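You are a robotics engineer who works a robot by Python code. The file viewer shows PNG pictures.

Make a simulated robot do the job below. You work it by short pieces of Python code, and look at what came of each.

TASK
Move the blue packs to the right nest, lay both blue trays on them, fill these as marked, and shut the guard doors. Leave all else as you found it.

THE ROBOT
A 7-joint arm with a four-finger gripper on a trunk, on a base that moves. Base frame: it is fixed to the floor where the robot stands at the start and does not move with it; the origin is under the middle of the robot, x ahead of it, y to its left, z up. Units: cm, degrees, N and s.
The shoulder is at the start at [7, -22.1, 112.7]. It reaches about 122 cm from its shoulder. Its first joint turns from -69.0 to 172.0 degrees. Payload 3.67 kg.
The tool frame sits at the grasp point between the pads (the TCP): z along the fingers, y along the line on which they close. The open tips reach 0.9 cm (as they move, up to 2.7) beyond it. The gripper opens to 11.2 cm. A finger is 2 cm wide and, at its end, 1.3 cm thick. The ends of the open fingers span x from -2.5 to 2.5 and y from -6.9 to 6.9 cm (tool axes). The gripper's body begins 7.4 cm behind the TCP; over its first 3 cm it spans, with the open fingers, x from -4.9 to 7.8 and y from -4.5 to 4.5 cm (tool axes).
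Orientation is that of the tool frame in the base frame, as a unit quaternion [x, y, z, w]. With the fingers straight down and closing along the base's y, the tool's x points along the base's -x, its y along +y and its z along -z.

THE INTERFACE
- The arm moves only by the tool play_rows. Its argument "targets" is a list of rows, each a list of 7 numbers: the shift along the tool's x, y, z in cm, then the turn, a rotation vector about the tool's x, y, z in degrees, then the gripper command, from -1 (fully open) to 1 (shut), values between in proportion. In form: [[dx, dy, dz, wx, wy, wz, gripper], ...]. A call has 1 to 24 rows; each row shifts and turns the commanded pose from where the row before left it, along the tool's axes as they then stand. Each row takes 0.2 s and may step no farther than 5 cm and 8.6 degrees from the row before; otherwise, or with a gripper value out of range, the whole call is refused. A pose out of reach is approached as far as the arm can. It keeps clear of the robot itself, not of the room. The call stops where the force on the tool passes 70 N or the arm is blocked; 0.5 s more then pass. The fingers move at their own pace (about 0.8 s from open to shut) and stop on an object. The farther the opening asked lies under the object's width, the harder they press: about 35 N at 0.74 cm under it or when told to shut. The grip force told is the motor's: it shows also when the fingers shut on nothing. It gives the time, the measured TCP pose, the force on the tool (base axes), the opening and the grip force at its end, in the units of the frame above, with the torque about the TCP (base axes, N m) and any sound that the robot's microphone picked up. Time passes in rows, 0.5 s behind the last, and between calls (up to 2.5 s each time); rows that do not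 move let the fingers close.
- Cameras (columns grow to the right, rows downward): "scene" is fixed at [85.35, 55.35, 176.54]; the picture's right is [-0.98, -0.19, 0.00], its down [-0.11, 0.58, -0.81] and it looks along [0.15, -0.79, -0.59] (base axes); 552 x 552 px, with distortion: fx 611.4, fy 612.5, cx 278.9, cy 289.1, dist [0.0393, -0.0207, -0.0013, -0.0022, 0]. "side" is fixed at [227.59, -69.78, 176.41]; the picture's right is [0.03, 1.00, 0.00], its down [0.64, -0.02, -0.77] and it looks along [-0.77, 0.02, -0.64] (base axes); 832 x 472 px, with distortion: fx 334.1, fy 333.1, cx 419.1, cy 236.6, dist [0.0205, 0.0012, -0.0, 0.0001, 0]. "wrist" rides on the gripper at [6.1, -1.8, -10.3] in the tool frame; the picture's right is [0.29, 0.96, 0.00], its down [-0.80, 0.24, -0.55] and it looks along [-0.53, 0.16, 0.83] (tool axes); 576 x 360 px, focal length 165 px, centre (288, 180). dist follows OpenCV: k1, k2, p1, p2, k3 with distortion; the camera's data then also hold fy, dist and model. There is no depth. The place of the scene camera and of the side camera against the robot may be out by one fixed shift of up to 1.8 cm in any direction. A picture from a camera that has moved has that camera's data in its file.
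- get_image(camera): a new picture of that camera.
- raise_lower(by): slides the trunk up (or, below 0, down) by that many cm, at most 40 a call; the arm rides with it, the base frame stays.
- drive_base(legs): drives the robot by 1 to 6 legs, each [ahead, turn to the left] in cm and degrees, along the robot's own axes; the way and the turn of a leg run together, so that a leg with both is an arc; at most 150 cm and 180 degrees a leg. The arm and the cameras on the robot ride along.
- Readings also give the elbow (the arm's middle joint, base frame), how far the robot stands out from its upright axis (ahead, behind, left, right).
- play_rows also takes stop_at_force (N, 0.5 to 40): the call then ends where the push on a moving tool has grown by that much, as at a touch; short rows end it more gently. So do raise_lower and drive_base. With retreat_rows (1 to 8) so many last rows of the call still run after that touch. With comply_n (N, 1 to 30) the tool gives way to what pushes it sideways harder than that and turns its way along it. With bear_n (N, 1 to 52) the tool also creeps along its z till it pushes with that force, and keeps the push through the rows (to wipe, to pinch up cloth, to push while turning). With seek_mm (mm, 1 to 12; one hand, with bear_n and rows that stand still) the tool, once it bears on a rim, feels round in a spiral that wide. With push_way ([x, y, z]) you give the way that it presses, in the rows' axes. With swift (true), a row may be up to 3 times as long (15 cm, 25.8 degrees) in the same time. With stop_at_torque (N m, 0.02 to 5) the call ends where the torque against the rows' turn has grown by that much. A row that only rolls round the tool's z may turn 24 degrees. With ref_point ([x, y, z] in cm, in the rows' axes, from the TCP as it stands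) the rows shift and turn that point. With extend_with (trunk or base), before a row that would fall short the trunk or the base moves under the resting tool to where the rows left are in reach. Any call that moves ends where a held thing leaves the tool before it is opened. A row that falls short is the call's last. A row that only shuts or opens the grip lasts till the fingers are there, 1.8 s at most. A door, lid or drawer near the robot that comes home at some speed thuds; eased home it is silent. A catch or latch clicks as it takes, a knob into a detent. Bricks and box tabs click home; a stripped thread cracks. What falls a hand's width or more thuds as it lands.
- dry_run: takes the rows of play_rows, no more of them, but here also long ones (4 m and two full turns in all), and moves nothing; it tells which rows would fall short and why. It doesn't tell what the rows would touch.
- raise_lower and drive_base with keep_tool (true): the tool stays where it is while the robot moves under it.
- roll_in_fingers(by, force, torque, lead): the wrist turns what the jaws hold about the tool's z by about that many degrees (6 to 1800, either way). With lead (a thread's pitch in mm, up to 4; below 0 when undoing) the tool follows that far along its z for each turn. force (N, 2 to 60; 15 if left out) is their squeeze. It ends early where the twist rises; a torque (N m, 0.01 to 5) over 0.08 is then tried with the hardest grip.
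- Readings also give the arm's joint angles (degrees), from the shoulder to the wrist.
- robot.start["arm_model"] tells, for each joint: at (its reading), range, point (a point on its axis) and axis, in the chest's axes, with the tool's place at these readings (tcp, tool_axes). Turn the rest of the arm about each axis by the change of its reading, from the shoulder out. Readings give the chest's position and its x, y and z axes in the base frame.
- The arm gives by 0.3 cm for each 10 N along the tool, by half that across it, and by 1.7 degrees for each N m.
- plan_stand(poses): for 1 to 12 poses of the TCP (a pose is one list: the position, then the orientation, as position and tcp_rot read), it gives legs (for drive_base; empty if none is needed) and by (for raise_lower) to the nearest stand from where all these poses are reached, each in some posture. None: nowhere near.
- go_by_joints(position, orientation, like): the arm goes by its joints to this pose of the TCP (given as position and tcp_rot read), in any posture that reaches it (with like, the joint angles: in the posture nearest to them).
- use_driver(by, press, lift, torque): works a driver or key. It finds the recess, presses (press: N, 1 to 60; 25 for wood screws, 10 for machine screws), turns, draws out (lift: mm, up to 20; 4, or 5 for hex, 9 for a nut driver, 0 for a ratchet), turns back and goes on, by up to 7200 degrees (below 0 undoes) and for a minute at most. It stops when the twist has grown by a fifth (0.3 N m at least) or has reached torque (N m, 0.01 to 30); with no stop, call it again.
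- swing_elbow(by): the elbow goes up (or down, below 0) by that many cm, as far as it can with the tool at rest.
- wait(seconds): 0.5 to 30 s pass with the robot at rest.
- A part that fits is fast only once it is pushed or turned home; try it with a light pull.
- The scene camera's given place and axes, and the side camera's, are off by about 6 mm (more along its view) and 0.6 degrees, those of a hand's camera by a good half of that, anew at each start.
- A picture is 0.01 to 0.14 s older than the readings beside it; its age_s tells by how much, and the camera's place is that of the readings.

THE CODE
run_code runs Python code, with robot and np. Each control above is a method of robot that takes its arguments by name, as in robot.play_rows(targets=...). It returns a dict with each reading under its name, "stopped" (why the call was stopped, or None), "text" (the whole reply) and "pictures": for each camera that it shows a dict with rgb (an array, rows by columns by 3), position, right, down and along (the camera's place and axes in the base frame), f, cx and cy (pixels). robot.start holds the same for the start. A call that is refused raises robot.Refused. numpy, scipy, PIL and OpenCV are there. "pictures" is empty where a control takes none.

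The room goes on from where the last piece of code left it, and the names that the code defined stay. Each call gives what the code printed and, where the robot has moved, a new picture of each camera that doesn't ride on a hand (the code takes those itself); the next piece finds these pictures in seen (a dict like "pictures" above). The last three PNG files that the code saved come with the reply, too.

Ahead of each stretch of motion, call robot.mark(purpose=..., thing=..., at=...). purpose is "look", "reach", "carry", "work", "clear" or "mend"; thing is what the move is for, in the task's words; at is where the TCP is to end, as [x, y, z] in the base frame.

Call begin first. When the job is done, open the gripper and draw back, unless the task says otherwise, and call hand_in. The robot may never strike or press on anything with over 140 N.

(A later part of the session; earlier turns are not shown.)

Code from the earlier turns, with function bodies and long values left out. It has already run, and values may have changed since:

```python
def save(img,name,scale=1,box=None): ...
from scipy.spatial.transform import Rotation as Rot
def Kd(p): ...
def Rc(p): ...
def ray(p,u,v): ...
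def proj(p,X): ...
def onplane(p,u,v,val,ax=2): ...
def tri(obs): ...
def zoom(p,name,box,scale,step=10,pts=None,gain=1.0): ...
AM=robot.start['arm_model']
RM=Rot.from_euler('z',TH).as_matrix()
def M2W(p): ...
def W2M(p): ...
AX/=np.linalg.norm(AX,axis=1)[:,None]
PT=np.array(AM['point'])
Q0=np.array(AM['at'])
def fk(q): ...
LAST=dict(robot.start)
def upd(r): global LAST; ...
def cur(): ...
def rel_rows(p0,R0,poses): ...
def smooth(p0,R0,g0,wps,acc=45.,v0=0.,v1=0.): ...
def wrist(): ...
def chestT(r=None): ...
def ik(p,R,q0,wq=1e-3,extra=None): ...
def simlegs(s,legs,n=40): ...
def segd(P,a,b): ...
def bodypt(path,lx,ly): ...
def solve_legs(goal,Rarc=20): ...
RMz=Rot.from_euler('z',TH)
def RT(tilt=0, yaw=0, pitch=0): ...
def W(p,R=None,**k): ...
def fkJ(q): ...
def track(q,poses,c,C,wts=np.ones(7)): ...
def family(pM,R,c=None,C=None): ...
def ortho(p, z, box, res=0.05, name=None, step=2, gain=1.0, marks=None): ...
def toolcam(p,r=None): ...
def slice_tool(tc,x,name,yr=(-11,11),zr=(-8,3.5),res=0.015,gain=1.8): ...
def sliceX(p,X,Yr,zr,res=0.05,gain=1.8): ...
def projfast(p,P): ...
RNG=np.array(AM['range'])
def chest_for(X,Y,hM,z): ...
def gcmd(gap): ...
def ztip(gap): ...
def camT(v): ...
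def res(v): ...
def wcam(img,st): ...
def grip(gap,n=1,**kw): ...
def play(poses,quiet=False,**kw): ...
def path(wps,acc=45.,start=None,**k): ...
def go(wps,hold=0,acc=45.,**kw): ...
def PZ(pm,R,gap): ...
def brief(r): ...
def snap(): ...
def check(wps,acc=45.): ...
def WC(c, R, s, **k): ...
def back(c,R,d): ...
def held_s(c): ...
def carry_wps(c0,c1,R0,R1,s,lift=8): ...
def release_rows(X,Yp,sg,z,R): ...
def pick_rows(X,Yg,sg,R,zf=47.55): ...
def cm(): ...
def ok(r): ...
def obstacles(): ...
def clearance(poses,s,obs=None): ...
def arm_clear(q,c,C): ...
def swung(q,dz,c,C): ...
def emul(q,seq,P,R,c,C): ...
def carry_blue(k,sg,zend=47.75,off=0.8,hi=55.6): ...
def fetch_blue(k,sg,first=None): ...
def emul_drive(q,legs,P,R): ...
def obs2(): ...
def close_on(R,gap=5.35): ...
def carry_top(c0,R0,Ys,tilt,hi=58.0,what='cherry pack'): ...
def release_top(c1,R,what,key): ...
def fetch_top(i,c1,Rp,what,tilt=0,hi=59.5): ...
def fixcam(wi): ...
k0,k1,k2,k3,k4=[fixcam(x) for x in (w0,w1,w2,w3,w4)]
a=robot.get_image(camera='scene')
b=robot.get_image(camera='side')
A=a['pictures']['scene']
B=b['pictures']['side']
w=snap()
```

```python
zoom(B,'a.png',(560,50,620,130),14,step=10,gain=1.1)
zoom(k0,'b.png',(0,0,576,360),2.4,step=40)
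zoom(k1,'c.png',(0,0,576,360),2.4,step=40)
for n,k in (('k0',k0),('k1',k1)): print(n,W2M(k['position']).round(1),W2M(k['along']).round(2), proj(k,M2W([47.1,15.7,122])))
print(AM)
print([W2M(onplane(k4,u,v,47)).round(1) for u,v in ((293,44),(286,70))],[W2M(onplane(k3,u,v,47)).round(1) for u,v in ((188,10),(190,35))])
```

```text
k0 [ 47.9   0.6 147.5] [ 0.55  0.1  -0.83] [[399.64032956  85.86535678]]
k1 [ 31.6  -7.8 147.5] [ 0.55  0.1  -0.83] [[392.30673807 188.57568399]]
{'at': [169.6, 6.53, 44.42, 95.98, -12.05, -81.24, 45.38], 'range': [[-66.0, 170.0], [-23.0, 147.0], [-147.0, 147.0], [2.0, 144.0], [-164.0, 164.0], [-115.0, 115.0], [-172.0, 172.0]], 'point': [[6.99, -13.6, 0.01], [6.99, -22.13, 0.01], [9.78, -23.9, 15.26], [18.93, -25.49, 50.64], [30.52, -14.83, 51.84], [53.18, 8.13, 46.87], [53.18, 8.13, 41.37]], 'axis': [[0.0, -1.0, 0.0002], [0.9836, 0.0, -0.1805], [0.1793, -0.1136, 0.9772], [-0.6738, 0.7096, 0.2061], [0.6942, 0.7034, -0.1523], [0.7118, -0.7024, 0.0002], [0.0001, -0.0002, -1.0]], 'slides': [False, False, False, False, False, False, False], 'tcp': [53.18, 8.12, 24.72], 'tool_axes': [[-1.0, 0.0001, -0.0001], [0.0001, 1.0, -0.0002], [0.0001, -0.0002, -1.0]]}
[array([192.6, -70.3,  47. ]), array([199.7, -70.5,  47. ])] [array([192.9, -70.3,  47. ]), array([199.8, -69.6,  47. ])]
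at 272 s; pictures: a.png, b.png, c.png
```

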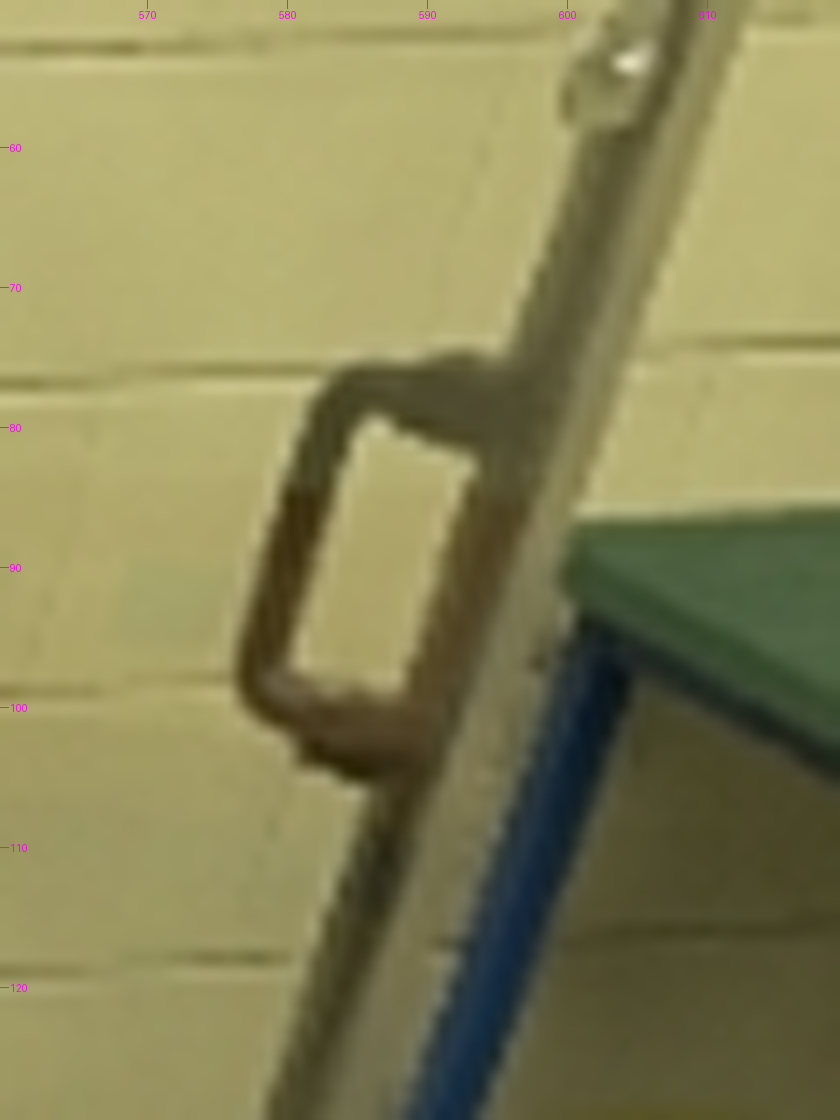

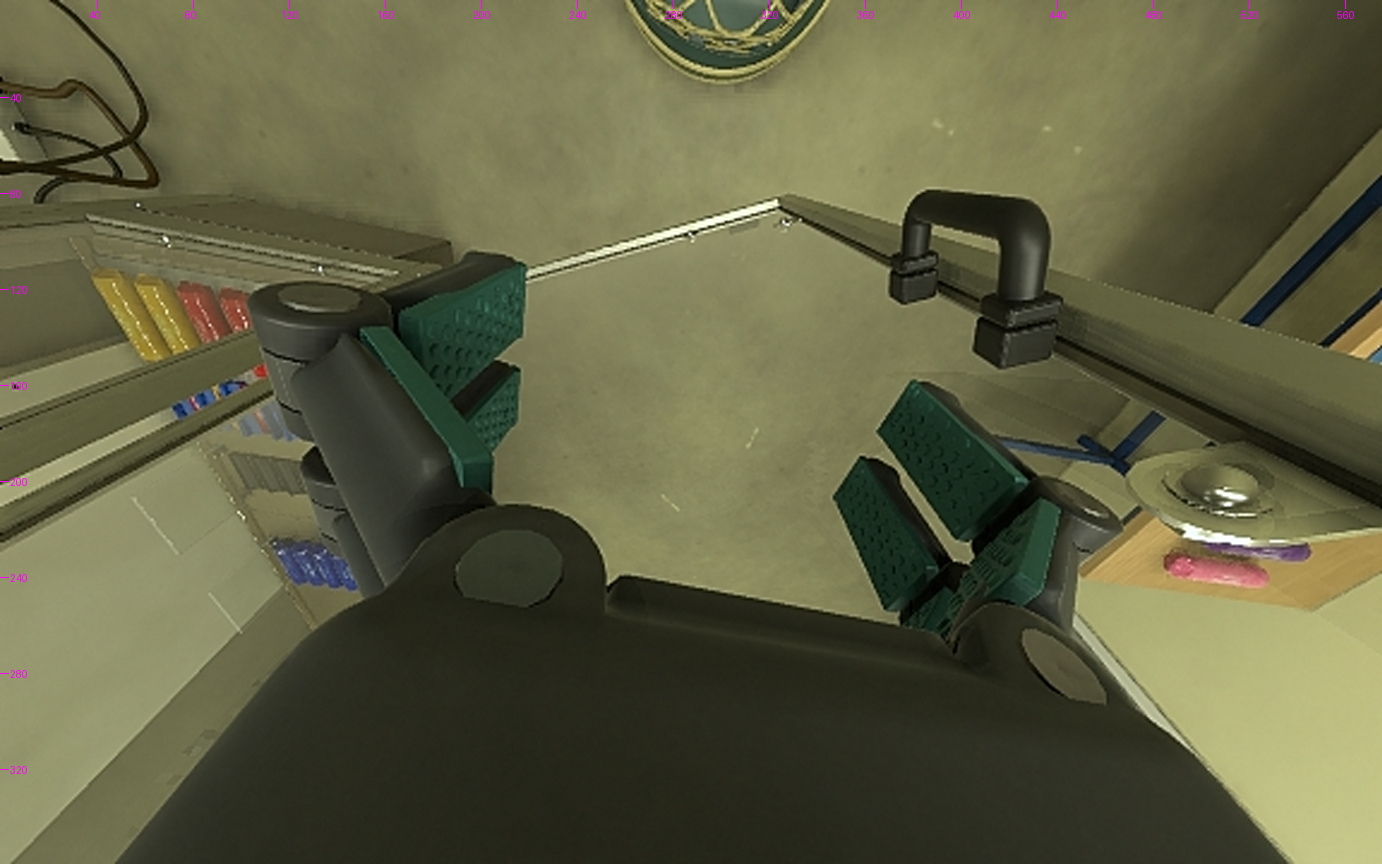

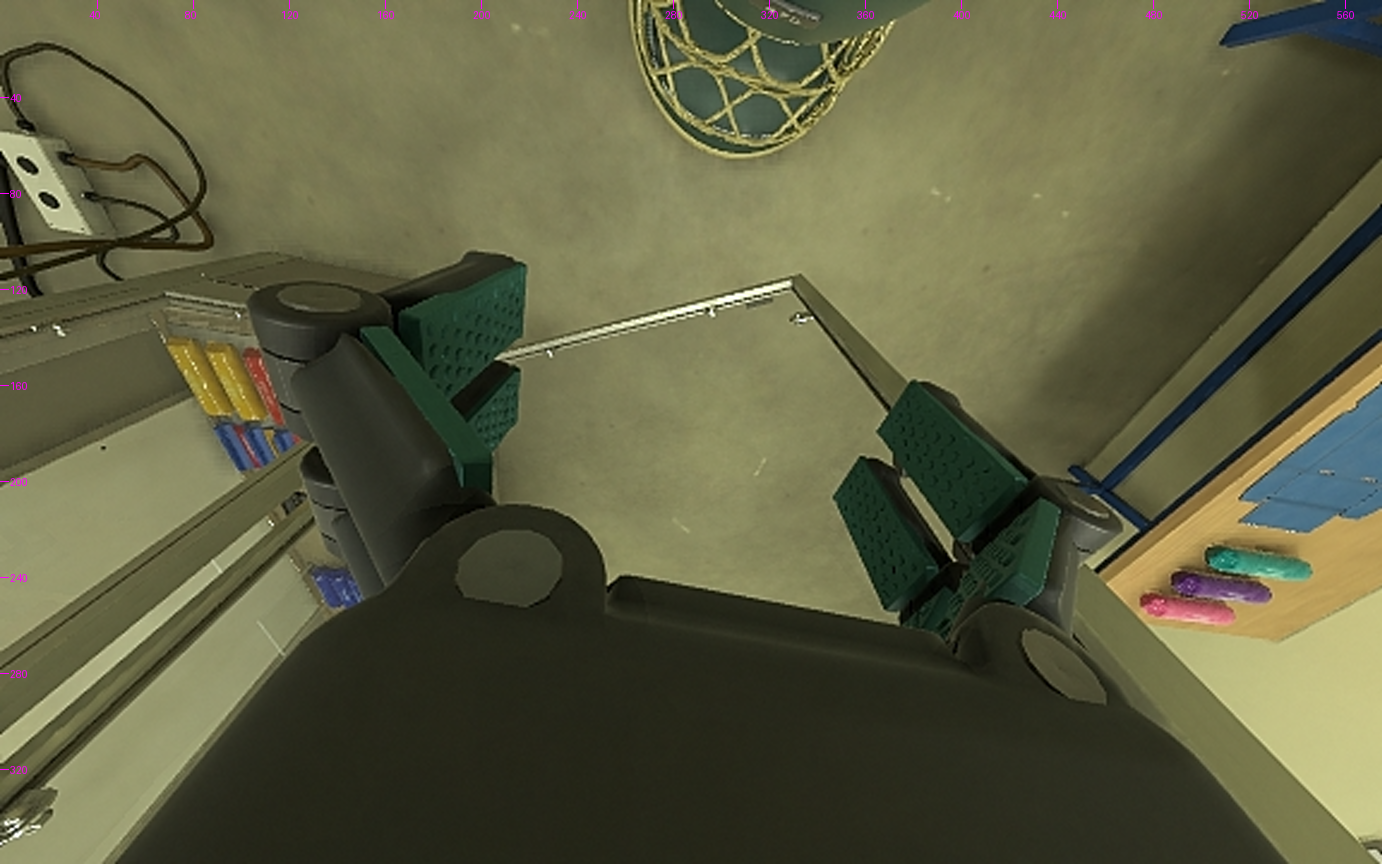

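```python
import time
DR=dict(H=np.array([86.3,-62.9]),s=1,L=93.,rad=87.7,off=4.8,z=122.3,th0=113.4)
def dvec(D,th):
    t=np.radians(th); u=np.array([D['s']*np.cos(t),np.sin(t)]); n=np.array([-D['s']*np.sin(t),np.cos(t)])  # along door, outward normal
    return u,n
def hpos(D,th):
    u,n=dvec(D,th); return np.r_[D['H']+D['rad']*u+D['off']*n,D['z']]
def RH(head,pitch=0,xup=False):
    # hand horizontal, heading in M (deg), pitch>0 points upward; tool x down (or up)
    h=np.radians(head);p=np.radians(pitch)
    z=np.array([np.cos(h)*np.cos(p),np.sin(h)*np.cos(p),np.sin(p)]); y=np.array([-np.sin(h),np.cos(h),0])*(-1 if xup else 1); x=np.cross(y,z)
    return RMz*Rot.from_matrix(np.c_[x,y,z])
def hhead(D,th,al):
    u,n=dvec(D,th);a=np.radians(al); d=-n*np.cos(a)-u*np.sin(a); return np.degrees(np.arctan2(d[1],d[0]))
print(hpos(DR,113.4),hpos(DR,0),RH(-90).as_matrix().round(2))
def armpts(q,c,C):
    p,R,pts=fk(q);P=np.array([c+C@x for x in pts]);hb=c+C@(p-R[:,2]*12)
    S=np.vstack([np.linspace(P[1],P[3],8),np.linspace(P[3],P[4],3),np.linspace(P[4],P[5],6),np.linspace(P[5],hb,3)])
    return S@RM, (S-c)@C
def evalq(q,c,C,D,th):
    S,L=armpts(q,c,C);u,n=dvec(D,th)
    dd=segd(S[:-2,:2],D['H'],D['H']+D['L']*u).min()
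    Lb=L[4:]; body=np.hypot(np.maximum(0,np.hypot(Lb[:,0],Lb[:,1])-18),np.maximum(0,Lb[:,2]-50)).min()
    lim=min((q-RNG[:,0]).min(),(RNG[:,1]-q).min())
    return dd,body,lim
print(hpos(DR,113.4))
def sweep(D,stand,z,a0,a1,th1=0,elb=0,pitch=0,n=16,q0=None,xup=False,verbose=False,th0=None):
    c,C=chest_for(*stand,z);ths=np.linspace(th0 or D['th0'],th1,n);als=np.linspace(a0,a1,n)
    poses=[(M2W(hpos(D,t)),RH(hhead(D,t,a),pitch,xup),0) for t,a in zip(ths,als)]
    if q0 is None:
        q0,e=ik(C.T@(poses[0][0]-c),C.T@poses[0][1].as_matrix(),np.array([90,60,30,90,0,0,0.]),extra=lambda q,pts:[0.05*(pts[3][2]-elb)])
    o=track(q0,poses,c,C);ev=np.array([evalq(x[0],c,C,D,t) for x,t in zip(o,ths)])
    if verbose:
        for x,t,e in zip(o,ths,ev): print(round(t),x[0].round(0),round(x[1],1),W2M(x[2]).round(0),e.round(0))
    return max(x[1] for x in o),ev.min(0),o
t=time.time()
r=sweep(DR,(140,58,-100),94.8,60,25,verbose=True,elb=10);print(time.time()-t)
```

```text
[ 47.06490779  15.6807708  122.3       ] [174.  -58.1 122.3] [[ 0.    0.99  0.11]
 [ 0.    0.11 -0.99]
 [-1.    0.    0.  ]]
[ 47.06490779  15.6807708  122.3       ]
113 [ 147.   79.   56.   44.   -5. -102.  -67.] 0.0 [ 66.  55. 105.] [18. 34. 13.]
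106 [160.  96.  64.  77. -24. -85. -49.] 0.0 [66. 63. 92.] [21. 34.  7.]
98 [161. 105.  72.  99. -35. -74. -34.] 0.0 [67. 66. 84.] [22. 34.  6.]
91 [160. 109.  78. 117. -44. -63. -19.] 0.0 [68. 68. 81.] [22. 33.  7.]
83 [157. 108.  82. 132. -56. -53.  -0.] 0.0 [68. 68. 83.] [22. 33. 10.]
76 [154. 100.  86. 144. -77. -46.  28.] 0.0 [66. 66. 90.] [23. 30.  0.]
68 [158.  82.  82. 144. -92. -47.  52.] 1.5 [ 66.  60. 104.] [24. 23.  0.]
60 [ 160.   60.   78.  144. -112.  -53.   83.] 1.5 [ 72.  52. 121.] [23. 14.  0.]
53 [ 156.   38.   78.  143. -130.  -69.  109.] 0.0 [ 85.  42. 134.] [23. 10.  1.]
45 [ 153.   21.   76.  132. -131.  -76.  114.] 0.0 [ 98.  34. 139.] [24. 14. 12.]
38 [ 149.    8.   74.  117. -131.  -78.  114.] 0.0 [109.  28. 139.] [24. 15. 18.]
30 [ 145.   -3.   72.   99. -130.  -77.  111.] 0.0 [118.  24. 136.] [24. 13. 20.]
23 [ 139.  -14.   69.   78. -128.  -75.  105.] 0.0 [127.  19. 131.] [24. 11.  9.]
15 [ 118.  -22.   86.   49. -149.  -79.   85.] 1.5 [132.   8. 112.] [24. 14.  1.]
8 [ 116.  -22.   83.   44. -149.  -67.   84.] 1.5 [133.   9. 115.] [32. 14.  1.]
0 [ 114.  -22.   81.   39. -149.  -59.   83.] 1.5 [132.   9. 113.] [39. 15.  1.]
0.23273634910583496
at 272 s; pictures: none, as the robot has not moved
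```

```python
rng=np.random.default_rng(0)
def score(D,v,th1=0,n=14,verbose=False):
    r,ang,dh,z,a0,a1,elb,pitch=v
    u,_=dvec(D,ang);b=D['H']+r*u;h=np.degrees(np.arctan2(-u[1],-u[0]))+dh
    err,(dd,body,lim),o=sweep(D,(b[0],b[1],h),z,a0,a1,th1,elb,pitch,n=n,verbose=verbose)
    qs=np.array([x[0] for x in o]);trav=np.abs(np.diff(qs,axis=0)).sum()
    qmin=qs[:,3].min()
    s=min(lim,15)+min(body-12,4)*1.5+min(dd-10,0)*2-err*10+min(qmin-30,0)*0.5-trav*0.01
    if verbose: print('stand',b.round(1),round(h,1),'err',round(err,1),dd.round(1),body.round(1),lim.round(1),'trav',round(trav),'s',round(s,1))
    return s
lo=np.array([124,40,-50,80,35,0,-30,-15]);hi=np.array([140,80,90,135,65,40,40,15])
t=time.time();res=[]
while time.time()-t<50:
    v=rng.uniform(lo,hi);res.append((score(DR,v),v))
res.sort(key=lambda x:-x[0]);print(len(res))
for s,v in res[:10]: print(round(s,1),v.round(0))
```

```text
133
-11.3 [133.  79.  10. 126.  37.  35.  36.  -7.]
-12.3 [138.  75.  27. 119.  49.  32.  28.   8.]
-13.9 [131.  78.  20. 103.  54.  40.  36.  -1.]
-14.8 [134.  77.  46. 100.  62.  33.  30. -12.]
-15.2 [130.  75.  11. 129.  52.  17. -12.  10.]
-15.8 [125.  66.  50. 100.  41.  16.   1.  15.]
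-16.0 [126.  69.  24.  97.  50.  36.  35.  -4.]
-16.4 [135.  78.  38.  92.  52.  31.  20.  -5.]
-16.6 [135.  68.  46. 126.  52.  21.   6.  12.]
-16.8 [136.  76.  38. 100.  51.   9.  24. -10.]
at 272 s; pictures: none, as the robot has not moved
```

```python
KX=np.array([[[0,-a[2],a[1]],[a[2],0,-a[0]],[-a[1],a[0],0]] for a in AX/np.linalg.norm(AX,axis=1)[:,None]]);KX2=KX@KX
TCP0=np.array(AM['tcp']);TA0=np.array(AM['tool_axes']).T
def bfk(q):
    N=len(q);R=np.tile(np.eye(3),(N,1,1));t=np.zeros((N,3));pts=np.zeros((N,7,3));axs=np.zeros((N,7,3));a=np.radians(q-Q0)
    for i in range(7):
        pts[:,i]=R@PT[i]+t;axs[:,i]=R@AX[i]
        Ri=np.eye(3)+np.sin(a[:,i])[:,None,None]*KX[i]+(1-np.cos(a[:,i]))[:,None,None]*KX2[i]
        t=(R@(PT[i]-Ri@PT[i])[:,:,None])[:,:,0]+t;R=R@Ri
    p=R@TCP0+t
    J=np.concatenate([np.cross(axs,p[:,None]-pts).transpose(0,2,1),axs.transpose(0,2,1)*30],1)
    return p,R@TA0,pts,J
def rerr(Rt,R):
    E=Rt@R.transpose(0,2,1);v=0.5*np.stack([E[:,2,1]-E[:,1,2],E[:,0,2]-E[:,2,0],E[:,1,0]-E[:,0,1]],1)
    s=np.linalg.norm(v,axis=1);c=(np.trace(E,axis1=1,axis2=2)-1)/2;return v*(np.arctan2(s,c)/np.maximum(s,1e-9))[:,None]
def bstep(q,pt,Rt,iters=3,cap=6.,elb=None):
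    for it in range(iters):
        p,R,pts,J=bfk(q);e=np.c_[pt-p,30*rerr(Rt,R)];ne=np.linalg.norm(e,axis=1)
        e*=np.minimum(1,cap/np.maximum(ne,1e-9))[:,None];wv=np.ones_like(q)
        d0=np.zeros_like(q)
        if elb is not None:
            g=np.zeros_like(q);g[:,:3]=np.cross(J[:,3:,:3].transpose(0,2,1)/30,pts[:,3:4]-pts[:,:3])[:,:,2]
            d0=g*np.clip(elb-pts[:,3,2],-8,8)[:,None]/1500.
        for _ in range(2):
            JW=J*wv[:,None,:];dd=d0*wv
            dq=np.degrees(dd+(JW.transpose(0,2,1)@np.linalg.solve(JW@J.transpose(0,2,1)+0.5*np.eye(6),e[:,:,None]-J@dd[:,:,None]))[:,:,0])
            wv=wv*~((q+dq>RNG[:,1])|(q+dq<RNG[:,0]))
        q=np.clip(q+np.clip(dq,-25,25),RNG[:,0],RNG[:,1])
    p,R,pts,J=bfk(q);return q,np.linalg.norm(np.c_[pt-p,30*rerr(Rt,R)],axis=1),p,R,pts
def bRH(head,pitch,xup=False):
    h=np.radians(head);p=np.radians(pitch)
    z=np.stack([np.cos(h)*np.cos(p),np.sin(h)*np.cos(p),np.sin(p)],1);y=np.stack([-np.sin(h),np.cos(h),0*h],1)*(-1 if xup else 1)
    return np.stack([np.cross(y,z),y,z],2)
def tolocal(P,b,h,z):
    d=P-np.c_[b,z];c=np.cos(np.radians(h));s=np.sin(np.radians(h));return np.stack([c*d[:,0]+s*d[:,1],-s*d[:,0]+c*d[:,1],d[:,2]],1)
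def bclear(p,R,pts,b,h,z,D,th):
    tt=np.linspace(0,1,6)[None,:,None];S=np.concatenate([pts[:,1:2]+(pts[:,3:4]-pts[:,1:2])*tt,pts[:,4:5]+(pts[:,5:6]-pts[:,4:5])*tt,(p-R[:,:,2]*14)[:,None]],1)
    body=np.hypot(np.maximum(0,np.hypot(S[:,2:,0],S[:,2:,1])-18),np.maximum(0,S[:,2:,2]-50)).min(1)
    c=np.cos(np.radians(h))[:,None];s=np.sin(np.radians(h))[:,None]
    Wd=np.stack([b[:,:1]+c*S[:,:-1,0]-s*S[:,:-1,1],b[:,1:]+s*S[:,:-1,0]+c*S[:,:-1,1]],2)
    u,_=dvec(D,th);u=np.atleast_2d(u.T)[:,None,:];r=Wd-D['H'];t=np.clip((r*u).sum(2),0,D['L']);dd=np.linalg.norm(r-t[:,:,None]*u,axis=2).min(1)
    return dd,body
def bh(D,th,al):
    u,n=dvec(D,th);P=np.c_[D['H']+D['rad']*u.T+D['off']*n.T,np.full(len(th),D['z'])];a=np.radians(al);d=-n*np.cos(a)-u*np.sin(a)
    return P,np.degrees(np.arctan2(d[1],d[0]))
def bsweep(D,b,h,z,ths,als,elb,pitch,q=None,xup=False,seed=[100,50,40,80,0,-30,0.]):
    N=len(h);out=[]
    for k in range(ths.shape[1]):
        P,hd=bh(D,ths[:,k],als[:,k]);pt=tolocal(P,b,h,z);Rt=bRH(hd-h,pitch,xup)
        if q is None:
            q=np.tile(np.array(seed,float),(N,1));q=bstep(q,pt,Rt,22,15.,elb)[0]
        q,e,p,R,pts=bstep(q,pt,Rt,3,6.)
        dd,body=bclear(p,R,pts,b,h,z,D,ths[:,k]);out.append(np.c_[q,e,dd,body,pts[:,3,2]+z])
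    return np.stack(out,1)
def bscore(D,V,th1=0,n=30,full=False,**k):
    r,ang,dh,z,a0,am,a1,elb,pitch=V.T
    u,_=dvec(D,ang);b=D['H']+r[:,None]*u.T;h=np.degrees(np.arctan2(-u[1],-u[0]))+dh
    t=np.linspace(0,1,n)[None];ths=np.tile(np.linspace(D['th0'],th1,n),(len(V),1))
    als=a0[:,None]*(1-t)**2+2*am[:,None]*t*(1-t)+a1[:,None]*t*t
    o=bsweep(D,b,h,z,ths,als,elb,pitch,**k);qs=o[:,:,:7]
    lim=np.minimum(qs-RNG[:,0],RNG[:,1]-qs).min((1,2));trav=np.abs(np.diff(qs,axis=1)).sum((1,2))
    s=np.minimum(lim,15)+np.minimum(o[:,:,9].min(1)-12,4)*1.5+np.minimum(o[:,:,8].min(1)-10,0)*2-o[:,:,7].max(1)*10+np.minimum(qs[:,:,3].min(1)-30,0)*0.5-trav*0.01
    return (s,o,b,h,als) if full else s
def cem(f,lo,hi,N=600,it=8,seed=0):
    rng=np.random.default_rng(seed);V=rng.uniform(lo,hi,(N,len(lo)));best=None
    for i in range(it):
        s=f(V);j=np.argsort(-s)[:N//10];E=V[j]
        if best is None or s[j[0]]>best[0]: best=(s[j[0]],V[j[0]].copy())
        V=np.clip(rng.multivariate_normal(E.mean(0),np.cov(E.T)*1.3+np.diag(((hi-lo)*0.01)**2),N),lo,hi)
    return best
def show(D,v,**k):
    s,o,b,h,als=bscore(D,v[None],full=True,**k);print('score',s.round(1),'stand',b.round(1),h.round(1),'v',v.round(1))
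    for x,a in list(zip(o[0],als[0]))[::4]+[(o[0,-1],als[0,-1])]: print('  ',x[:7].round(0),x[7:].round(0),round(a))
lo=np.array([125,40,-50,80,35,10,0,-30,-15.]);hi=np.array([142,85,90,138,65,70,40,45,15.])
t=time.time();bst=cem(lambda V:bscore(DR,V),lo,hi);print(time.time()-t);show(DR,bst[1])
```

```text
13.658679962158203
score [-40.6] stand [[141.9  51.8]] [-80.6] v [127.5  64.1  35.2  87.6  64.1  10.    2.1   9.3   3.8]
   [ 117.   95.  147.   46.  -50. -111.  -39.] [ 2. 11. 25. 89.] 64
   [123. 117. 129.  91. -30. -87. -25.] [ 0. 21. 23. 78.] 50
   [122. 123. 133. 123. -32. -64.  -8.] [ 0. 19. 22. 76.] 38
   [124.  99. 140. 144. -71. -56.  42.] [ 0. 19. 22. 87.] 27
   [ 124.   57.  125.  144. -115.  -79.   75.] [  1.  25.  12. 107.] 18
   [ 119.   35.  107.  127. -143.  -85.   80.] [  0.  26.  22. 110.] 11
   [ 115.   19.   98.   97. -156.  -78.   79.] [  0.  27.  19. 109.] 6
   [ 112.   -2.   93.   48. -160.  -61.   74.] [  0.  27.  15. 107.] 3
   [ 111.  -14.   93.   20. -159.  -49.   69.] [  0.  27.  12. 105.] 2
at 272 s; pictures: none, as the robot has not moved
```

```python
DL=dict(H=np.array([279.,-62.9]),s=-1,L=94.,rad=88.7,off=4.8,z=122.3,th0=114.)
t=time.time()
for sd_ in ([150,70,50,60,0,-90,-60.],[110,70,60,60,0,-90,-60.]):
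    bst=cem(lambda V:bscore(DR,V,seed=sd_),lo,hi,N=500,it=10);show(DR,bst[1],seed=sd_)
print(time.time()-t)
```

```text
score [-24.] stand [[142.7  48.7]] [-86.4] v [125.   63.2  30.4  80.   60.1  10.    0.   -8.3  15. ]
   [ 164.   81.  100.   27.  -42. -113.  -39.] [ 0.  9. 25. 91.] 60
   [161. 104. 105.  88. -36. -84. -14.] [ 0. 12. 25. 72.] 47
   [159. 107. 108. 120. -45. -62.   8.] [ 0. 12. 25. 69.] 36
   [152.  92. 112. 140. -79. -48.  48.] [ 0. 18. 22. 82.] 26
   [ 146.   59.  103.  142. -125.  -62.   87.] [  0.  25.  10. 105.] 17
   [ 138.   33.   92.  124. -147.  -72.   96.] [  0.  26.  19. 114.] 10
   [ 131.   14.   84.   95. -156.  -68.   95.] [  0.  26.  16. 113.] 5
   [ 121.   -8.   78.   46. -158.  -53.   88.] [  0.  26.  12. 106.] 1
   [ 116.  -20.   83.   17. -160.  -41.   79.] [  0.  26.  10. 100.] 0
score [-25.6] stand [[143.2  48.4]] [-87.5] v [125.   62.9  29.6  82.7  61.4  10.    0.   42.7   9.3]
   [ 167.   82.   92.   29.  -42. -115.  -42.] [ 0. 10. 25. 93.] 61
   [167. 104.  99.  88. -39. -91. -14.] [ 0. 12. 25. 74.] 48
   [166. 107. 102. 120. -45. -70.   8.] [ 0. 12. 25. 71.] 36
   [160.  93. 104. 141. -73. -52.  43.] [ 0. 18. 22. 84.] 26
   [ 155.   60.   93.  143. -118.  -57.   87.] [  0.  26.  10. 109.] 17
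   [ 145.   32.   85.  126. -140.  -67.  100.] [  0.  26.  19. 120.] 10
   [ 136.   13.   77.   96. -147.  -65.   99.] [  0.  27.  15. 119.] 5
   [ 124.   -9.   72.   48. -146.  -53.   88.] [  0.  27.  12. 111.] 1
   [ 118.  -20.   72.   21. -142.  -43.   78.] [  0.  27.  10. 104.] 0
25.187764644622803
at 272 s; pictures: none, as the robot has not moved
```

```python
loL=np.array([125,30,-90,80,35,10,0,-30,-15.]);hiL=np.array([142,85,90,138,65,70,40,45,15.])
for sd_ in ([100,10,60,60,-60,90,-60.],[100,10,60,60,100,-90,100.]):
    bst=cem(lambda V:bscore(DL,V,seed=sd_),loL,hiL,N=500,it=10);show(DL,bst[1],seed=sd_)
```

```text
score [-155.5] stand [[244.   74.1]] [-35.8] v [141.4  75.7  39.8  82.9  53.2  34.    0.  -22.1  13.8]
   [  97.  -11.  139.   30.  -89.  113. -143.] [11.  6. 14. 92.] 53
   [  85.   -5.  146.   73. -105.  115. -170.] [ 0.  2. 16. 81.] 48
   [  79.    9.  147.  107.  -97.  108. -172.] [10.  1. 19. 76.] 41
   [  82.   48.  147.  135.  -60.  113. -172.] [12.  2. 25. 81.] 35
   [  98.  100.  147.  140.   15.  113. -143.] [ 2. 10. 25. 85.] 28
   [ 107.  120.  131.  121.   26.   74. -140.] [ 0. 25. 23. 78.] 20
   [ 104.  114.  128.   87.   36.   43. -154.] [ 0. 26. 24. 81.] 11
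   [  96.   94.  139.   49.   40.   21. -171.] [ 7. 29. 25. 86.] 2
   [ 102.   88.  139.   40.   32.   18. -171.] [10. 31. 26. 87.] 0
score [-136.5] stand [[220.3  57.6]] [3.6] v [134.   64.   67.6  86.1  64.   18.9   0.   -3.1  15. ]
   [  93.   14.  147.   29.   82. -109.   39.] [12.  8. 20. 92.] 64
   [  81.   22.  147.   72.   68. -109.    8.] [ 5.  2. 21. 82.] 52
   [  77.   31.  147.  107.   66. -110.  -17.] [ 0.  2. 23. 79.] 41
   [  85.   47.  147.  136.   79. -110.  -41.] [ 0.  2. 25. 86.] 31
   [ 112.   67.  147.  141.  108. -115.  -48.] [ 8. 12. 17. 97.] 22
   [ 167.  101.  120.  141.  164. -109.  -27.] [ 1.  9. 25. 80.] 14
   [167. 101. 130. 114. 164. -87. -26.] [ 9. 25. 25. 80.] 7
   [167.  88. 147.  78. 164. -64. -37.] [10. 27. 25. 91.] 1
   [167.  88. 147.  71. 164. -56. -35.] [11. 27. 25. 90.] 0
at 272 s; pictures: none, as the robot has not moved
```

```python
def bscore2(D,V,full=False,seed=None,n1=14,nd=8,n2=12,xup=False,wdrive=0.1):
    r,ang,dh,z,a0,am,a1,elb,pitch,thm,ah,tu=V.T;N=len(V)
    u,_=dvec(D,ang);b=D['H']+r[:,None]*u.T;h=np.degrees(np.arctan2(-u[1],-u[0]))+dh;b0=b.copy();h0=h.copy()
    t=np.linspace(0,1,n1)[None];ths=D['th0']+(thm[:,None]-D['th0'])*t;als=a0[:,None]+(am-a0)[:,None]*t
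    o1=bsweep(D,b,h,z,ths,als,elb,pitch,seed=seed,xup=xup);q=o1[:,-1,:7];oo=[o1]
    def basecl(b,th):
        uu=dvec(D,th)[0].T;rr=b-D['H'];tt=np.clip((rr*uu).sum(1),0,D['L']);return np.linalg.norm(rr-tt[:,None]*uu,axis=1)
    bc=np.min([basecl(b,ths[:,k]) for k in range(n1)],0)
    for k in range(nd):
        hm=np.radians(h+tu/nd/2);b=b+(ah/nd)[:,None]*np.c_[np.cos(hm),np.sin(hm)];h=h+tu/nd
        o=bsweep(D,b,h,z,thm[:,None],am[:,None],elb,pitch,q=q,xup=xup);q=o[:,-1,:7];oo.append(o);bc=np.minimum(bc,basecl(b,thm))
    t=np.linspace(0,1,n2+1)[None,1:];ths=thm[:,None]*(1-t);als=am[:,None]+(a1-am)[:,None]*t
    oo.append(bsweep(D,b,h,z,ths,als,elb,pitch,q=q,xup=xup));bc=np.minimum(bc,np.min([basecl(b,ths[:,k]) for k in range(n2)],0))
    o=np.concatenate(oo,1);qs=o[:,:,:7]
    lim=np.minimum(qs-RNG[:,0],RNG[:,1]-qs).min((1,2));trav=np.abs(np.diff(qs,axis=1)).sum((1,2))
    s=np.minimum(lim,12)+np.minimum(o[:,:,9].min(1)-12,4)*1.5+np.minimum(o[:,:,8].min(1)-13,0)*2-o[:,:,7].max(1)*10+np.minimum(qs[:,:,3].min(1)-35,0)*0.5-trav*0.01
    s+=np.minimum(bc-36,0)*2-np.abs(ah)*wdrive-np.abs(tu)*0.05-np.minimum(np.abs(z-94.8),6)*0.3+np.minimum(np.abs(qs[:,:,5]).min(1)-15,0)*0.3
    return (s,o,b0,h0,b,h,bc) if full else s
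def show2(D,v,**k):
    s,o,b0,h0,b,h,bc=bscore2(D,v[None],full=True,**k);print('score',s.round(1),'A',b0.round(1),h0.round(1),'B',b.round(1),h.round(1),'bc',bc.round(),'\n v',v.round(1).tolist())
    for i in (0,4,9,13,17,21,25,29,33): x=o[0,i];print('  ',i,x[:7].round(0),x[7:].round(0))
lo2=np.array([125,60,-30,85,35,15,0,-30,-8.,20,10,-40]);hi2=np.array([150,110,80,130,55,60,35,45,8.,75,90,40])
t=time.time();sdR=[140,70,50,60,0,-90,-60.]
bR=cem(lambda V:bscore2(DR,V,seed=sdR),lo2,hi2,N=600,it=16);show2(DR,bR[1],seed=sdR);print(time.time()-t)
```

```text
score [1.6] A [[112.7  84.3]] [-71.1] B [[129.9  55.2]] [-47.9] bc [57.] 
 v [149.6, 79.8, 29.1, 90.9, 48.2, 17.1, 2.0, 31.4, -7.2, 37.7, 34.0, 23.2]
   0 [155.  94.  84.  66. -41. -97. -42.] [ 0. 21. 26. 91.]
   4 [153. 101.  87. 121. -64. -61.   2.] [ 0. 24. 25. 85.]
   9 [ 140.   52.   79.  125. -126.  -58.   77.] [  0.  25.  23. 117.]
   13 [ 126.   14.   75.   77. -134.  -58.   82.] [  0.  26.  17. 120.]
   17 [ 137.   35.   73.  108. -133.  -78.   89.] [  0.  26.  20. 123.]
   21 [ 151.   52.   74.  131. -125.  -96.   89.] [  0.  26.  22. 120.]
   25 [ 141.   43.   67.  110. -135.  -89.   88.] [  0.  26.  22. 121.]
   29 [ 131.   34.   64.   82. -139.  -78.   84.] [  0.  27.  21. 119.]
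   33 [ 118.   19.   64.   36. -136.  -61.   72.] [  0.  27.  19. 113.]
27.902427911758423
at 272 s; pictures: none, as the robot has not moved
```

```python
lo3=np.array([115,70,-90,85,35,15,0,-40,-8.,20,10,-60]);hi3=np.array([150,135,40,135,60,60,35,45,8.,85,130,60])
for sdL in ([60,30,30,100,-60,90,-60.],[60,30,30,100,120,-90,120.]):
    bL=cem(lambda V:bscore2(DL,V,seed=sdL),lo3,hi3,N=600,it=16);show2(DL,bL[1],seed=sdL)
```

```text
score [-20.3] A [[351.3  64. ]] [-122.] B [[300.9 -14.4]] [-123.5] bc [42.] 
 v [146.0, 119.7, -2.3, 134.9, 56.8, 21.1, 2.5, 12.3, 8.0, 61.6, 93.2, -1.5]
   0 [  40.   18.  109.  135.  -63.  113. -128.] [ 0. 13. 16. 97.]
   4 [  34.   55.  126.  143.  -38.   93. -105.] [  0.  21.  23. 109.]
   9 [ 33.  77. 135. 117. -30.  51. -77.] [  0.  24.  26. 124.]
   13 [ 45.  61. 140.  76. -41.  15. -72.] [  0.  25.  25. 118.]
   17 [ 13. 121. 116. 127. -64.  66. -14.] [  0.  25.  23. 159.]
   21 [  16.  132.   54.  128. -106.  110.    0.] [  0.  16.  20. 166.]
   25 [ 10. 127.  95. 112. -96.  85.  17.] [  0.  26.  22. 163.]
   29 [  -3.  106.  143.   86. -113.   57.   36.] [  0.  26.  25. 147.]
   33 [  75.   61.   95.   46. -162.   54.   71.] [  0.  27.  25. 128.]
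score [-53.9] A [[319.1  70.7]] [-123.5] B [[274.7  22.9]] [-142.3] bc [46.] 
 v [139.5, 106.7, -16.8, 132.4, 60.0, 22.4, 4.2, 37.0, 7.8, 39.1, 65.5, -18.8]
   0 [  34.  -20.   98.  109.   99. -114.   44.] [ 0. 12.  5. 93.]
   4 [ 34.  23. 117. 144. 128. -97.  52.] [ 0. 18. 17. 93.]
   9 [ 39.  60. 139. 113. 160. -35.  83.] [  0.  24.  24. 112.]
   13 [ 71.  31. 131.  32. 161.  23.  76.] [  0.  25.  22. 120.]
   17 [ 49.  56. 131.  99. 163.  -8.  85.] [  0.  25.  24. 114.]
   21 [ 28.  68. 139. 138. 157. -24.  89.] [  0.  25.  25. 114.]
   25 [ 54.  52. 121. 112. 162.  -9.  87.] [  0.  26.  24. 114.]
   29 [ 65.  32. 115.  80. 163.   8.  86.] [  0.  26.  22. 115.]
   33 [ 77.   0. 119.  23. 163.  38.  78.] [  0.  27.  16. 122.]
at 272 s; pictures: none, as the robot has not moved
```

```python
def bez(a,b,c,t): return a[:,None]*(1-t)**2+2*b[:,None]*t*(1-t)+c[:,None]*t*t
def pushpose(D,th,al,pitch,roll,zc,rad=91.,face=1.5):
    """TCP (M) and tool axes (M) such that the closed fingertips touch the stile's outer face at radial rad"""
    u,n=dvec(D,th);u=u.T;n=n.T;a=np.radians(al)[:,None];d=-n*np.cos(a)-u*np.sin(a);hd=np.degrees(np.arctan2(d[:,1],d[:,0]))
    R=bRH(hd,pitch);c=np.cos(np.radians(roll))[:,None];s=np.sin(np.radians(roll))[:,None]
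    R=np.stack([R[:,:,0]*c+R[:,:,1]*s,-R[:,:,0]*s+R[:,:,1]*c,R[:,:,2]],2)
    n3=np.c_[n,0*th];nt=(R*n3[:,:,None]).sum(1)   # outward normal in tool axes
    tip=np.c_[-2.4*np.tanh(nt[:,0]*8),-1.1*np.tanh(nt[:,1]*8),np.full(len(th),2.6)]
    Pc=np.c_[D['H']+np.reshape(rad,(-1,1))*u+face*n,zc]
    return Pc-(R@tip[:,:,None])[:,:,0],R,nt
def Rloc(R,h):
    c=np.cos(np.radians(h))[:,None];s=np.sin(np.radians(h))[:,None]
    return np.stack([c*R[:,0]+s*R[:,1],-s*R[:,0]+c*R[:,1],R[:,2]],1)
def bscore3(D,V,full=False,seed=None,n=29,bcmin=34,zpen=0.6):
    r,ang,dh,z,zc,a0,am,a1,p0,pm,p1,r0,r1,elb=V.T;N=len(V)
    u,_=dvec(D,ang);b=D['H']+r[:,None]*u.T;h=np.degrees(np.arctan2(-u[1],-u[0]))+dh
    t=np.linspace(0,1,n)[None];ths=np.tile(D['th0']*(1-t),(N,1));als=bez(a0,am,a1,t);ps=bez(p0,pm,p1,t);rs=r0[:,None]+(r1-r0)[:,None]*t
    q=None;out=[]
    for k in range(n):
        P,R,nt=pushpose(D,ths[:,k],als[:,k],ps[:,k],rs[:,k],zc,rad=D['L']-2);pt=tolocal(P,b,h,z);Rt=Rloc(R,h)
        if q is None: q=bstep(np.tile(np.array(seed,float),(N,1)),pt,Rt,22,15.,elb)[0]
        q,e,p,RR,pts=bstep(q,pt,Rt,3,6.);dd,body=bclear(p,RR,pts,b,h,z,D,ths[:,k])
        out.append(np.c_[q,e,dd,body,pts[:,3,2]+z,np.degrees(np.arccos(-nt[:,2])),als[:,k],ps[:,k]])
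    o=np.stack(out,1);qs=o[:,:,:7]
    lim=np.minimum(qs-RNG[:,0],RNG[:,1]-qs).min((1,2));trav=np.abs(np.diff(qs,axis=1)).sum((1,2))
    s=np.minimum(lim,12)+np.minimum(o[:,:,9].min(1)-13,3)*1.5+np.minimum(o[:,:,8].min(1)-12,0)*2-o[:,:,7].max(1)*10+np.minimum(qs[:,:,3].min(1)-32,0)*0.5-trav*0.01
    gmax=np.interp(t[0],[0,0.35,1],[74,58,42]);s-=np.maximum(o[:,:,11]-gmax,0).max(1)*1.0
    s+=np.minimum(r-D['L']-bcmin,0)*2-np.minimum(np.abs(z-94.8),3)*zpen+np.minimum(np.abs(qs[:,:,5]).min(1)-15,0)*0.3
    return (s,o,b,h) if full else s
def show3(D,v,**k):
    s,o,b,h=bscore3(D,v[None],full=True,**k);print('score',s.round(1),'stand',b.round(1),h.round(1),'\n v',v.round(1).tolist())
    for x in o[0][::4]: print('  ',x[:7].round(0),x[7:].round(0))
lo4=np.array([124,45,-40,80,62,30,-20,-10,-60,-60,-45,-60,-60,-30.]);hi4=np.array([145,85,80,138,112,75,60,40,10,10,10,60,60,45.])
t=time.time()
for sdR in ([130,50,40,60,0,-80,-60.],[70,50,60,60,-30,-80,-60.]):
    bR=cem(lambda V:bscore3(DR,V,seed=sdR),lo4,hi4,N=700,it=16);show3(DR,bR[1],seed=sdR);print(time.time()-t)
```

```text
score [-5.9] stand [[146.   53.2]] [-77.9] 
 v [130.5, 62.8, 39.3, 85.1, 110.8, 73.8, -8.2, -6.4, 3.3, -56.9, -14.2, -27.2, -30.3, -15.8]
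   [ 100.  107.  147.   37.  -44. -112.  -82.] [ 0. 19. 24. 86. 74. 74.  3.]
   [ 121.  123.  130.   88.  -38. -105.  -57.] [  0.  23.  22.  74.  53.  52. -12.]
   [119. 126. 136. 120. -32. -92. -38.] [  0.  20.  22.  74.  40.  34. -23.]
   [115.  98. 147. 139. -47. -82.   1.] [  0.  20.  24.  86.  34.  19. -29.]
   [115.  57. 132. 140. -83. -89.  33.] [  0.  24.  16. 100.  33.   7. -32.]
   [ 111.   37.  114.  121. -111.  -87.   35.] [  0.  24.  23. 102.  30.  -1. -30.]
   [ 108.   22.  105.   90. -130.  -77.   31.] [  0.  25.  20. 101.  25.  -5. -24.]
   [ 106.   -1.   99.   37. -144.  -55.   26.] [  0.  26.  16. 100.  16.  -6. -14.]
22.92381501197815
score [-25.9] stand [[143.4  64.1]] [-61.8] 
 v [139.2, 65.8, 52.4, 82.4, 103.2, 72.5, -17.6, -3.9, -19.7, -39.3, -11.3, 20.1, -29.6, -10.3]
   [  58.  128.  112.   24.   -2. -114.  -61.] [  1.  19.  21.  99.  74.  72. -20.]
   [  96.  146.  129.   87.  -31. -102.  -37.] [  0.  23.  18.  80.  53.  49. -24.]
   [107. 146. 135. 121. -32. -90. -18.] [  0.  24.  18.  73.  39.  29. -27.]
   [ 92. 134. 146. 142. -40. -61.  -1.] [  0.  24.  20.  84.  31.  14. -28.]
   [103.  79. 132. 143. -93. -80.  44.] [  0.  25.  26.  88.  27.   3. -27.]
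   [  98.   55.  118.  123. -124.  -82.   42.] [  0.  25.  25.  89.  24.  -3. -23.]
   [  97.   38.  109.   90. -144.  -72.   34.] [  0.  26.  24.  89.  19.  -6. -18.]
   [ 102.    7.  103.   19. -155.  -45.   24.] [  0.  26.  18.  94.  12.  -4. -11.]
52.828197956085205
at 272 s; pictures: none, as the robot has not moved
```

```python
lo5=np.array([124,40,-80,80,62,30,-20,-30,-60,-60,-45,-90,-90,-30.]);hi5=np.array([145,95,80,138,112,80,60,40,10,10,10,90,90,45.])
for sdL in ([100,10,60,60,80,-90,30.],[100,10,20,60,-80,90,-130.]):
    bL=cem(lambda V:bscore3(DL,V,seed=sdL),lo5,hi5,N=700,it=16);show3(DL,bL[1],seed=sdL)
```

```text
score [-6.2] stand [[228.8  56.1]] [12.9] 
 v [129.1, 67.1, 80.0, 124.2, 71.8, 67.4, -19.1, -27.3, -47.9, -12.0, -30.7, -84.1, -12.9, 34.5]
   [ 84.  11. -16.  33. -11. -83.  56.] [  0.  10.  20. 116.  75.  67. -48.]
   [100.  -2. -18.  85.  -8. -62.  80.] [  0.  17.  17. 130.  56.  44. -39.]
   [100. -10. -17. 115.  -1. -41.  94.] [  0.  15.  15. 130.  39.  24. -32.]
   [ 83. -12. -15. 132.   7. -13. 105.] [  0.  14.  15. 114.  28.   8. -27.]
   [ 54.  -0. -19. 133.  10.  18. 109.] [  0.  25.  14.  91.  25.  -6. -25.]
   [ 27.  18. -20. 117.   7.  36. 111.] [  0.  24.  15.  79.  29. -16. -24.]
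   [  4.  34. -15.  88.   2.  38. 116.] [  0.  23.  17.  82.  35. -23. -27.]
   [-35.  44.   1.  32.  -5.  23. 130.] [  0.  22.  19.  95.  40. -27. -31.]
score [-12.6] stand [[232.4  61. ]] [-7.1] 
 v [132.4, 69.4, 62.2, 113.0, 68.6, 78.7, -11.6, -13.7, -42.1, 10.0, -20.7, 90.0, -90.0, 37.1]
   [  88.   -5.   -1.   31.  -37.  -89. -135.] [  0.  12.  16. 107.  82.  79. -42.]
   [ 105.  -10.    3.   82.  -38.  -78. -132.] [  0.  12.  15. 123.  60.  55. -29.]
   [ 106.   -9.    6.  112.  -42.  -68. -134.] [  0.  10.  15. 124.  39.  34. -19.]
   [  92.   -6.   -1.  132.  -59.  -50. -134.] [  0.  16.  16. 111.  21.  17. -13.]
   [  63.   -4.  -22.  136. -102.  -34. -116.] [  0.  26.  15.  87.  10.   4. -10.]
   [  39.   15.  -33.  121. -138.  -42. -114.] [  0.  26.  16.  72.  11.  -5. -10.]
   [  16.   28.  -41.   93. -153.  -41. -125.] [  0.  26.  17.  69.  18. -11. -14.]
   [ -19.   46.  -45.   41. -146.  -29. -143.] [  0.  25.  20.  82.  25. -14. -21.]
at 272 s; pictures: none, as the robot has not moved
```

```python
lo4=np.array([124,45,-60,90,62,30,-30,-30,-60,-60,-45,-90,-90,-30.]);hi4=np.array([145,85,80,138,112,75,60,40,10,10,10,90,90,45.])
t=time.time()
for sdR in ([80,50,-20,50,60,-80,-60.],[70,70,20,50,20,-90,-60.]):
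    bR=cem(lambda V:bscore3(DR,V,seed=sdR,zpen=0),lo4,hi4,N=700,it=16,seed=1);show3(DR,bR[1],seed=sdR,zpen=0);print(time.time()-t)
```

```text
score [-20.8] stand [[144.6  59.3]] [-63.9] 
 v [135.4, 64.5, 51.6, 116.2, 75.4, 32.0, -20.5, -29.9, -57.5, 1.9, -11.5, 85.8, 46.0, -17.6]
   [102.  92. -51.  31.  50. -98. -84.] [  0.   2.  25. 113.  63.  32. -58.]
   [  87.   67.  -60.   85.   69. -107. -123.] [  0.   1.  26. 114.  45.  18. -42.]
   [  93.   58.  -53.  116.   67. -101. -144.] [  0.   2.  26. 115.  30.   6. -30.]
   [  99.   53.  -33.  135.   80.  -88. -154.] [  0.   9.  26. 118.  21.  -5. -20.]
   [  99.   47.    2.  137.  110.  -78. -159.] [  0.  21.  25. 118.  19. -14. -13.]
   [  99.   35.   23.  119.  136.  -71. -157.] [  0.  24.  23. 120.  23. -21. -10.]
   [  96.   23.   30.   88.  151.  -56. -153.] [  0.  25.  22. 118.  28. -26.  -9.]
   [  81.    8.   32.   31.  157.  -24. -147.] [  0.  24.  19. 105.  32. -30. -12.]
16.193416595458984
score [-8.1] stand [[148.3  60.9]] [-76.6] 
 v [138.5, 63.4, 40.0, 90.0, 106.8, 75.0, -30.0, -28.5, -0.5, -46.0, -14.0, -90.0, -8.1, -20.0]
   [  99.  102.  147.   27.  -54. -114. -155.] [ 0. 19. 25. 92. 75. 75. -1.]
   [ 127.  124.  117.   85.  -39. -105. -118.] [  0.  23.  22.  76.  48.  47. -12.]
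   [124. 130. 116. 120. -33. -90. -95.] [  0.  25.  21.  74.  31.  24. -20.]
   [112. 116. 121. 141. -40. -64. -65.] [  0.  25.  23.  84.  26.   5. -25.]
   [ 98.  77. 126. 141. -81. -58. -14.] [  0.  24.  26.  94.  29. -10. -27.]
   [  96.   50.  115.  120. -108.  -60.    7.] [  0.  23.  25.  95.  33. -21. -26.]
   [  94.   30.  111.   88. -122.  -53.   14.] [  0.  23.  23.  95.  34. -27. -22.]
   [  97.    4.  114.   30. -126.  -33.   10.] [  0.  23.  17.  97.  31. -28. -14.]
33.0894091129303
at 272 s; pictures: none, as the robot has not moved
```

```python
HP=np.array([[sx*2.5,sy*y,z] for sx in(-1,1) for sy in(-1,1) for y,z in((1.2,2.45),(1.7,0.5),(2.2,-1.5),(3.2,-4),(4.3,-6.6))]+[[x,sy*4.5,z] for x in(-4.9,7.8) for sy in(-1,1) for z in(-7.4,-12)])
def pushpose(D,th,al,pitch,roll,zc,rad=91.,face=1.5):
    u,n=dvec(D,th);u=u.T;n=n.T;a=np.radians(al)[:,None];d=-n*np.cos(a)-u*np.sin(a);hd=np.degrees(np.arctan2(d[:,1],d[:,0]))
    R=bRH(hd,pitch);c=np.cos(np.radians(roll))[:,None];s=np.sin(np.radians(roll))[:,None]
    R=np.stack([R[:,:,0]*c+R[:,:,1]*s,-R[:,:,0]*s+R[:,:,1]*c,R[:,:,2]],2)
    n3=np.c_[n,0*th];u3=np.c_[u,0*th];nt=(R*n3[:,:,None]).sum(1);ut=(R*u3[:,:,None]).sum(1)
    tip=np.c_[-2.4*np.tanh(nt[:,0]*4),-1.1*np.tanh(nt[:,1]*4),np.full(len(th),2.45)]
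    rr=np.reshape(rad,(-1,1))+ut@HP.T-(ut*tip).sum(1)[:,None];nn=nt@HP.T-(nt*tip).sum(1)[:,None]
    need=(face-nn-np.maximum(0,rr-D['L']-0.5)*3).max(1)   # lift the tip off the face if the hand's flank meets the stile first
    Pc=np.c_[D['H']+np.reshape(rad,(-1,1))*u+need[:,None]*n,zc]
    return Pc-(R@tip[:,:,None])[:,:,0],R,nt
def slerpB(R0,R1,t):
    r0=Rot.from_matrix(R0);d=(r0.inv()*Rot.from_matrix(R1)).as_rotvec();return (r0*Rot.from_rotvec(d*t)).as_matrix()
def fromlocal(p,b,h,z):
    c=np.cos(np.radians(h));s=np.sin(np.radians(h));return np.c_[b[:,0]+c*p[:,0]-s*p[:,1],b[:,1]+s*p[:,0]+c*p[:,1],p[:,2]+z]
def chain(D,V,qs0,full=False,n=29,nr=14,bcmin=34,fix=None,hpref=None):
    r,ang,dh,z,zc,a0,am,a1,p0,pm,p1,r0,r1,vr,vn,vz=V.T;N=len(V)
    u,_=dvec(D,ang);b=D['H']+r[:,None]*u.T;h=np.degrees(np.arctan2(-u[1],-u[0]))+dh
    if fix is not None: b=np.tile(fix[:2],(N,1));h=np.full(N,fix[2]);z=np.full(N,fix[3]);r=np.linalg.norm(b-D['H'],axis=1)
    t=np.linspace(0,1,n)[None];ths=np.tile(D['th0']*(1-t),(N,1));als=bez(a0,am,a1,t);ps=bez(p0,pm,p1,t);rs=r0[:,None]+(r1-r0)[:,None]*t
    rad=D['L']-np.interp(t[0],[0,0.3,1],[4.5,2.5,2.5])
    q=np.tile(qs0,(N,1));p,R0,_,_=bfk(q);P0=fromlocal(p,b,h,z)
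    P1,R1,_=pushpose(D,ths[:,0],als[:,0],ps[:,0],rs[:,0],zc,rad=rad[0]);R1l=Rloc(R1,h)
    u0,n0=dvec(D,D['th0']);Pp=P1+np.r_[u0*12+n0*1,0];Pv=np.c_[D['H']+vr[:,None]*u0+vn[:,None]*n0,zc+vz]
    out=[]
    for s in np.linspace(0,1,nr+1)[1:]:
        P=P0*(1-s)**2+2*s*(1-s)*Pv+s*s*Pp;q,e,p,RR,pts=bstep(q,tolocal(P,b,h,z),slerpB(R0,R1l,s),4,6.)
        dd,body=bclear(p,RR,pts,b,h,z,D,ths[:,0]);dd=np.minimum(dd,segd(P[:,:2],D['H'],D['H']+D['L']*u0)+4)
        out.append(np.c_[q,e,dd,body,pts[:,3,2]+z,0*e,0*e,0*e])
    for k in range(n):
        P,R,nt=pushpose(D,ths[:,k],als[:,k],ps[:,k],rs[:,k],zc,rad=rad[k])
        q,e,p,RR,pts=bstep(q,tolocal(P,b,h,z),Rloc(R,h),3 if k else 5,6.);dd,body=bclear(p,RR,pts,b,h,z,D,ths[:,k])
        out.append(np.c_[q,e,dd,body,pts[:,3,2]+z,np.degrees(np.arccos(-nt[:,2])),als[:,k],ps[:,k]])
    o=np.stack(out,1);qs=o[:,:,:7]
    lim=np.minimum(qs-RNG[:,0],RNG[:,1]-qs).min(1);trav=np.abs(np.diff(qs,axis=1)).sum((1,2))
    s=-np.maximum(10-lim,0).sum(1)+np.minimum(o[:,:,9].min(1)-15,0)*1.5+np.minimum(o[:,:,8].min(1)-12,0)*2-o[:,:,7].max(1)*10+np.minimum(qs[:,:,3].min(1)-34,0)*0.5-trav*0.01
    gmax=np.interp(t[0],[0,0.4,1],[92,60,42]);s-=np.maximum(o[:,nr:,11]-gmax,0).max(1)*1.0
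    s+=np.minimum(r-D['L']-bcmin,0)*2+np.minimum(np.abs(qs[:,:,5]).min(1)-15,0)*0.3
    if hpref is not None: s-=np.abs(h-hpref[0])*hpref[1]
    return (s,o,b,h,dict(Pv=Pv,Pp=Pp,P0=P0)) if full else s
def showc(D,v,qs0,**k):
    s,o,b,h,x=chain(D,v[None],qs0,full=True,**k);print('score',s.round(1),'stand',b.round(1),h.round(1),{a:c.round(0) for a,c in x.items()},'\n v',v.round(1).tolist())
    for x in list(o[0][1:14:4])+list(o[0][14::4]): print('  ',x[:7].round(0),x[7:].round(0))
c,C=chestT();ps=path([W([160.95,-121.44,64],b=5),W([156,-108,82])]);o=track(LAST['joint angles'],ps,c,C);qup=o[-1][0];print(qup.round(0))
lo6=np.array([124,45,-40,94.7,66,40,-30,-30,-50,-60,-45,-90,-90,95,-70,-20.]);hi6=np.array([145,85,80,94.9,108,92,60,40,15,15,15,90,90,150,-5,20.])
t=time.time();bR=cem(lambda V:chain(DR,V,qup),lo6,hi6,N=700,it=18,seed=1);showc(DR,bR[1],qup);print(time.time()-t)
```

```text
[149.  20.  -6. 101. -19. -47. -52.]
score [-74.5] stand [[154.9  62.6]] [-90.4] {'Pv': array([[95., 52., 86.]]), 'Pp': array([[40., 28., 77.]]), 'P0': array([[111., -10.,  82.]])} 
 v [143.1, 61.3, 28.2, 94.8, 74.6, 92.0, -19.9, -27.4, -31.7, -6.0, -4.2, 41.5, 79.1, 101.9, -53.5, 11.7]
   [164.  20. -25. 119.  -3. -36. -68.] [  0.  44.  15. 140.   0.   0.   0.]
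   [ 167.   20.  -65.  123.   38.  -50. -119.] [  0.  36.  15. 141.   0.   0.   0.]
   [ 167.   42.  -81.   95.   46.  -74. -113.] [  0.  26.  21. 130.   0.   0.   0.]
   [144.  86. -23.  16.  25. -93. -64.] [ 1. 15. 26. 95.  0.  0.  0.]
   [162.  76. -44.  39.  31. -78. -67.] [  0.  16.  26. 103.  92.  92. -32.]
   [ 166.   53.  -72.   90.   56.  -83. -100.] [  0.  16.  23. 122.  65.  62. -25.]
   [ 167.   43.  -69.  122.   57.  -76. -115.] [  0.  19.  21. 129.  41.  37. -19.]
   [ 165.   49.  -46.  143.   73.  -54. -127.] [  0.  25.  22. 125.  21.  15. -14.]
   [ 125.   55.   19.  144.  122.  -42. -157.] [  0.  26.  25. 110.  10.  -2. -10.]
   [ 111.   28.   41.  122.  143.  -49. -150.] [  0.  26.  22. 109.  16. -15.  -7.]
   [ 102.   12.   50.   86.  150.  -38. -140.] [  0.  25.  19. 103.  24. -23.  -5.]
   [  83.  -12.   63.   20.  129.  -10. -117.] [  2.  27.  14.  87.  28. -27.  -4.]
30.30075240135193
at 272 s; pictures: none, as the robot has not moved
```

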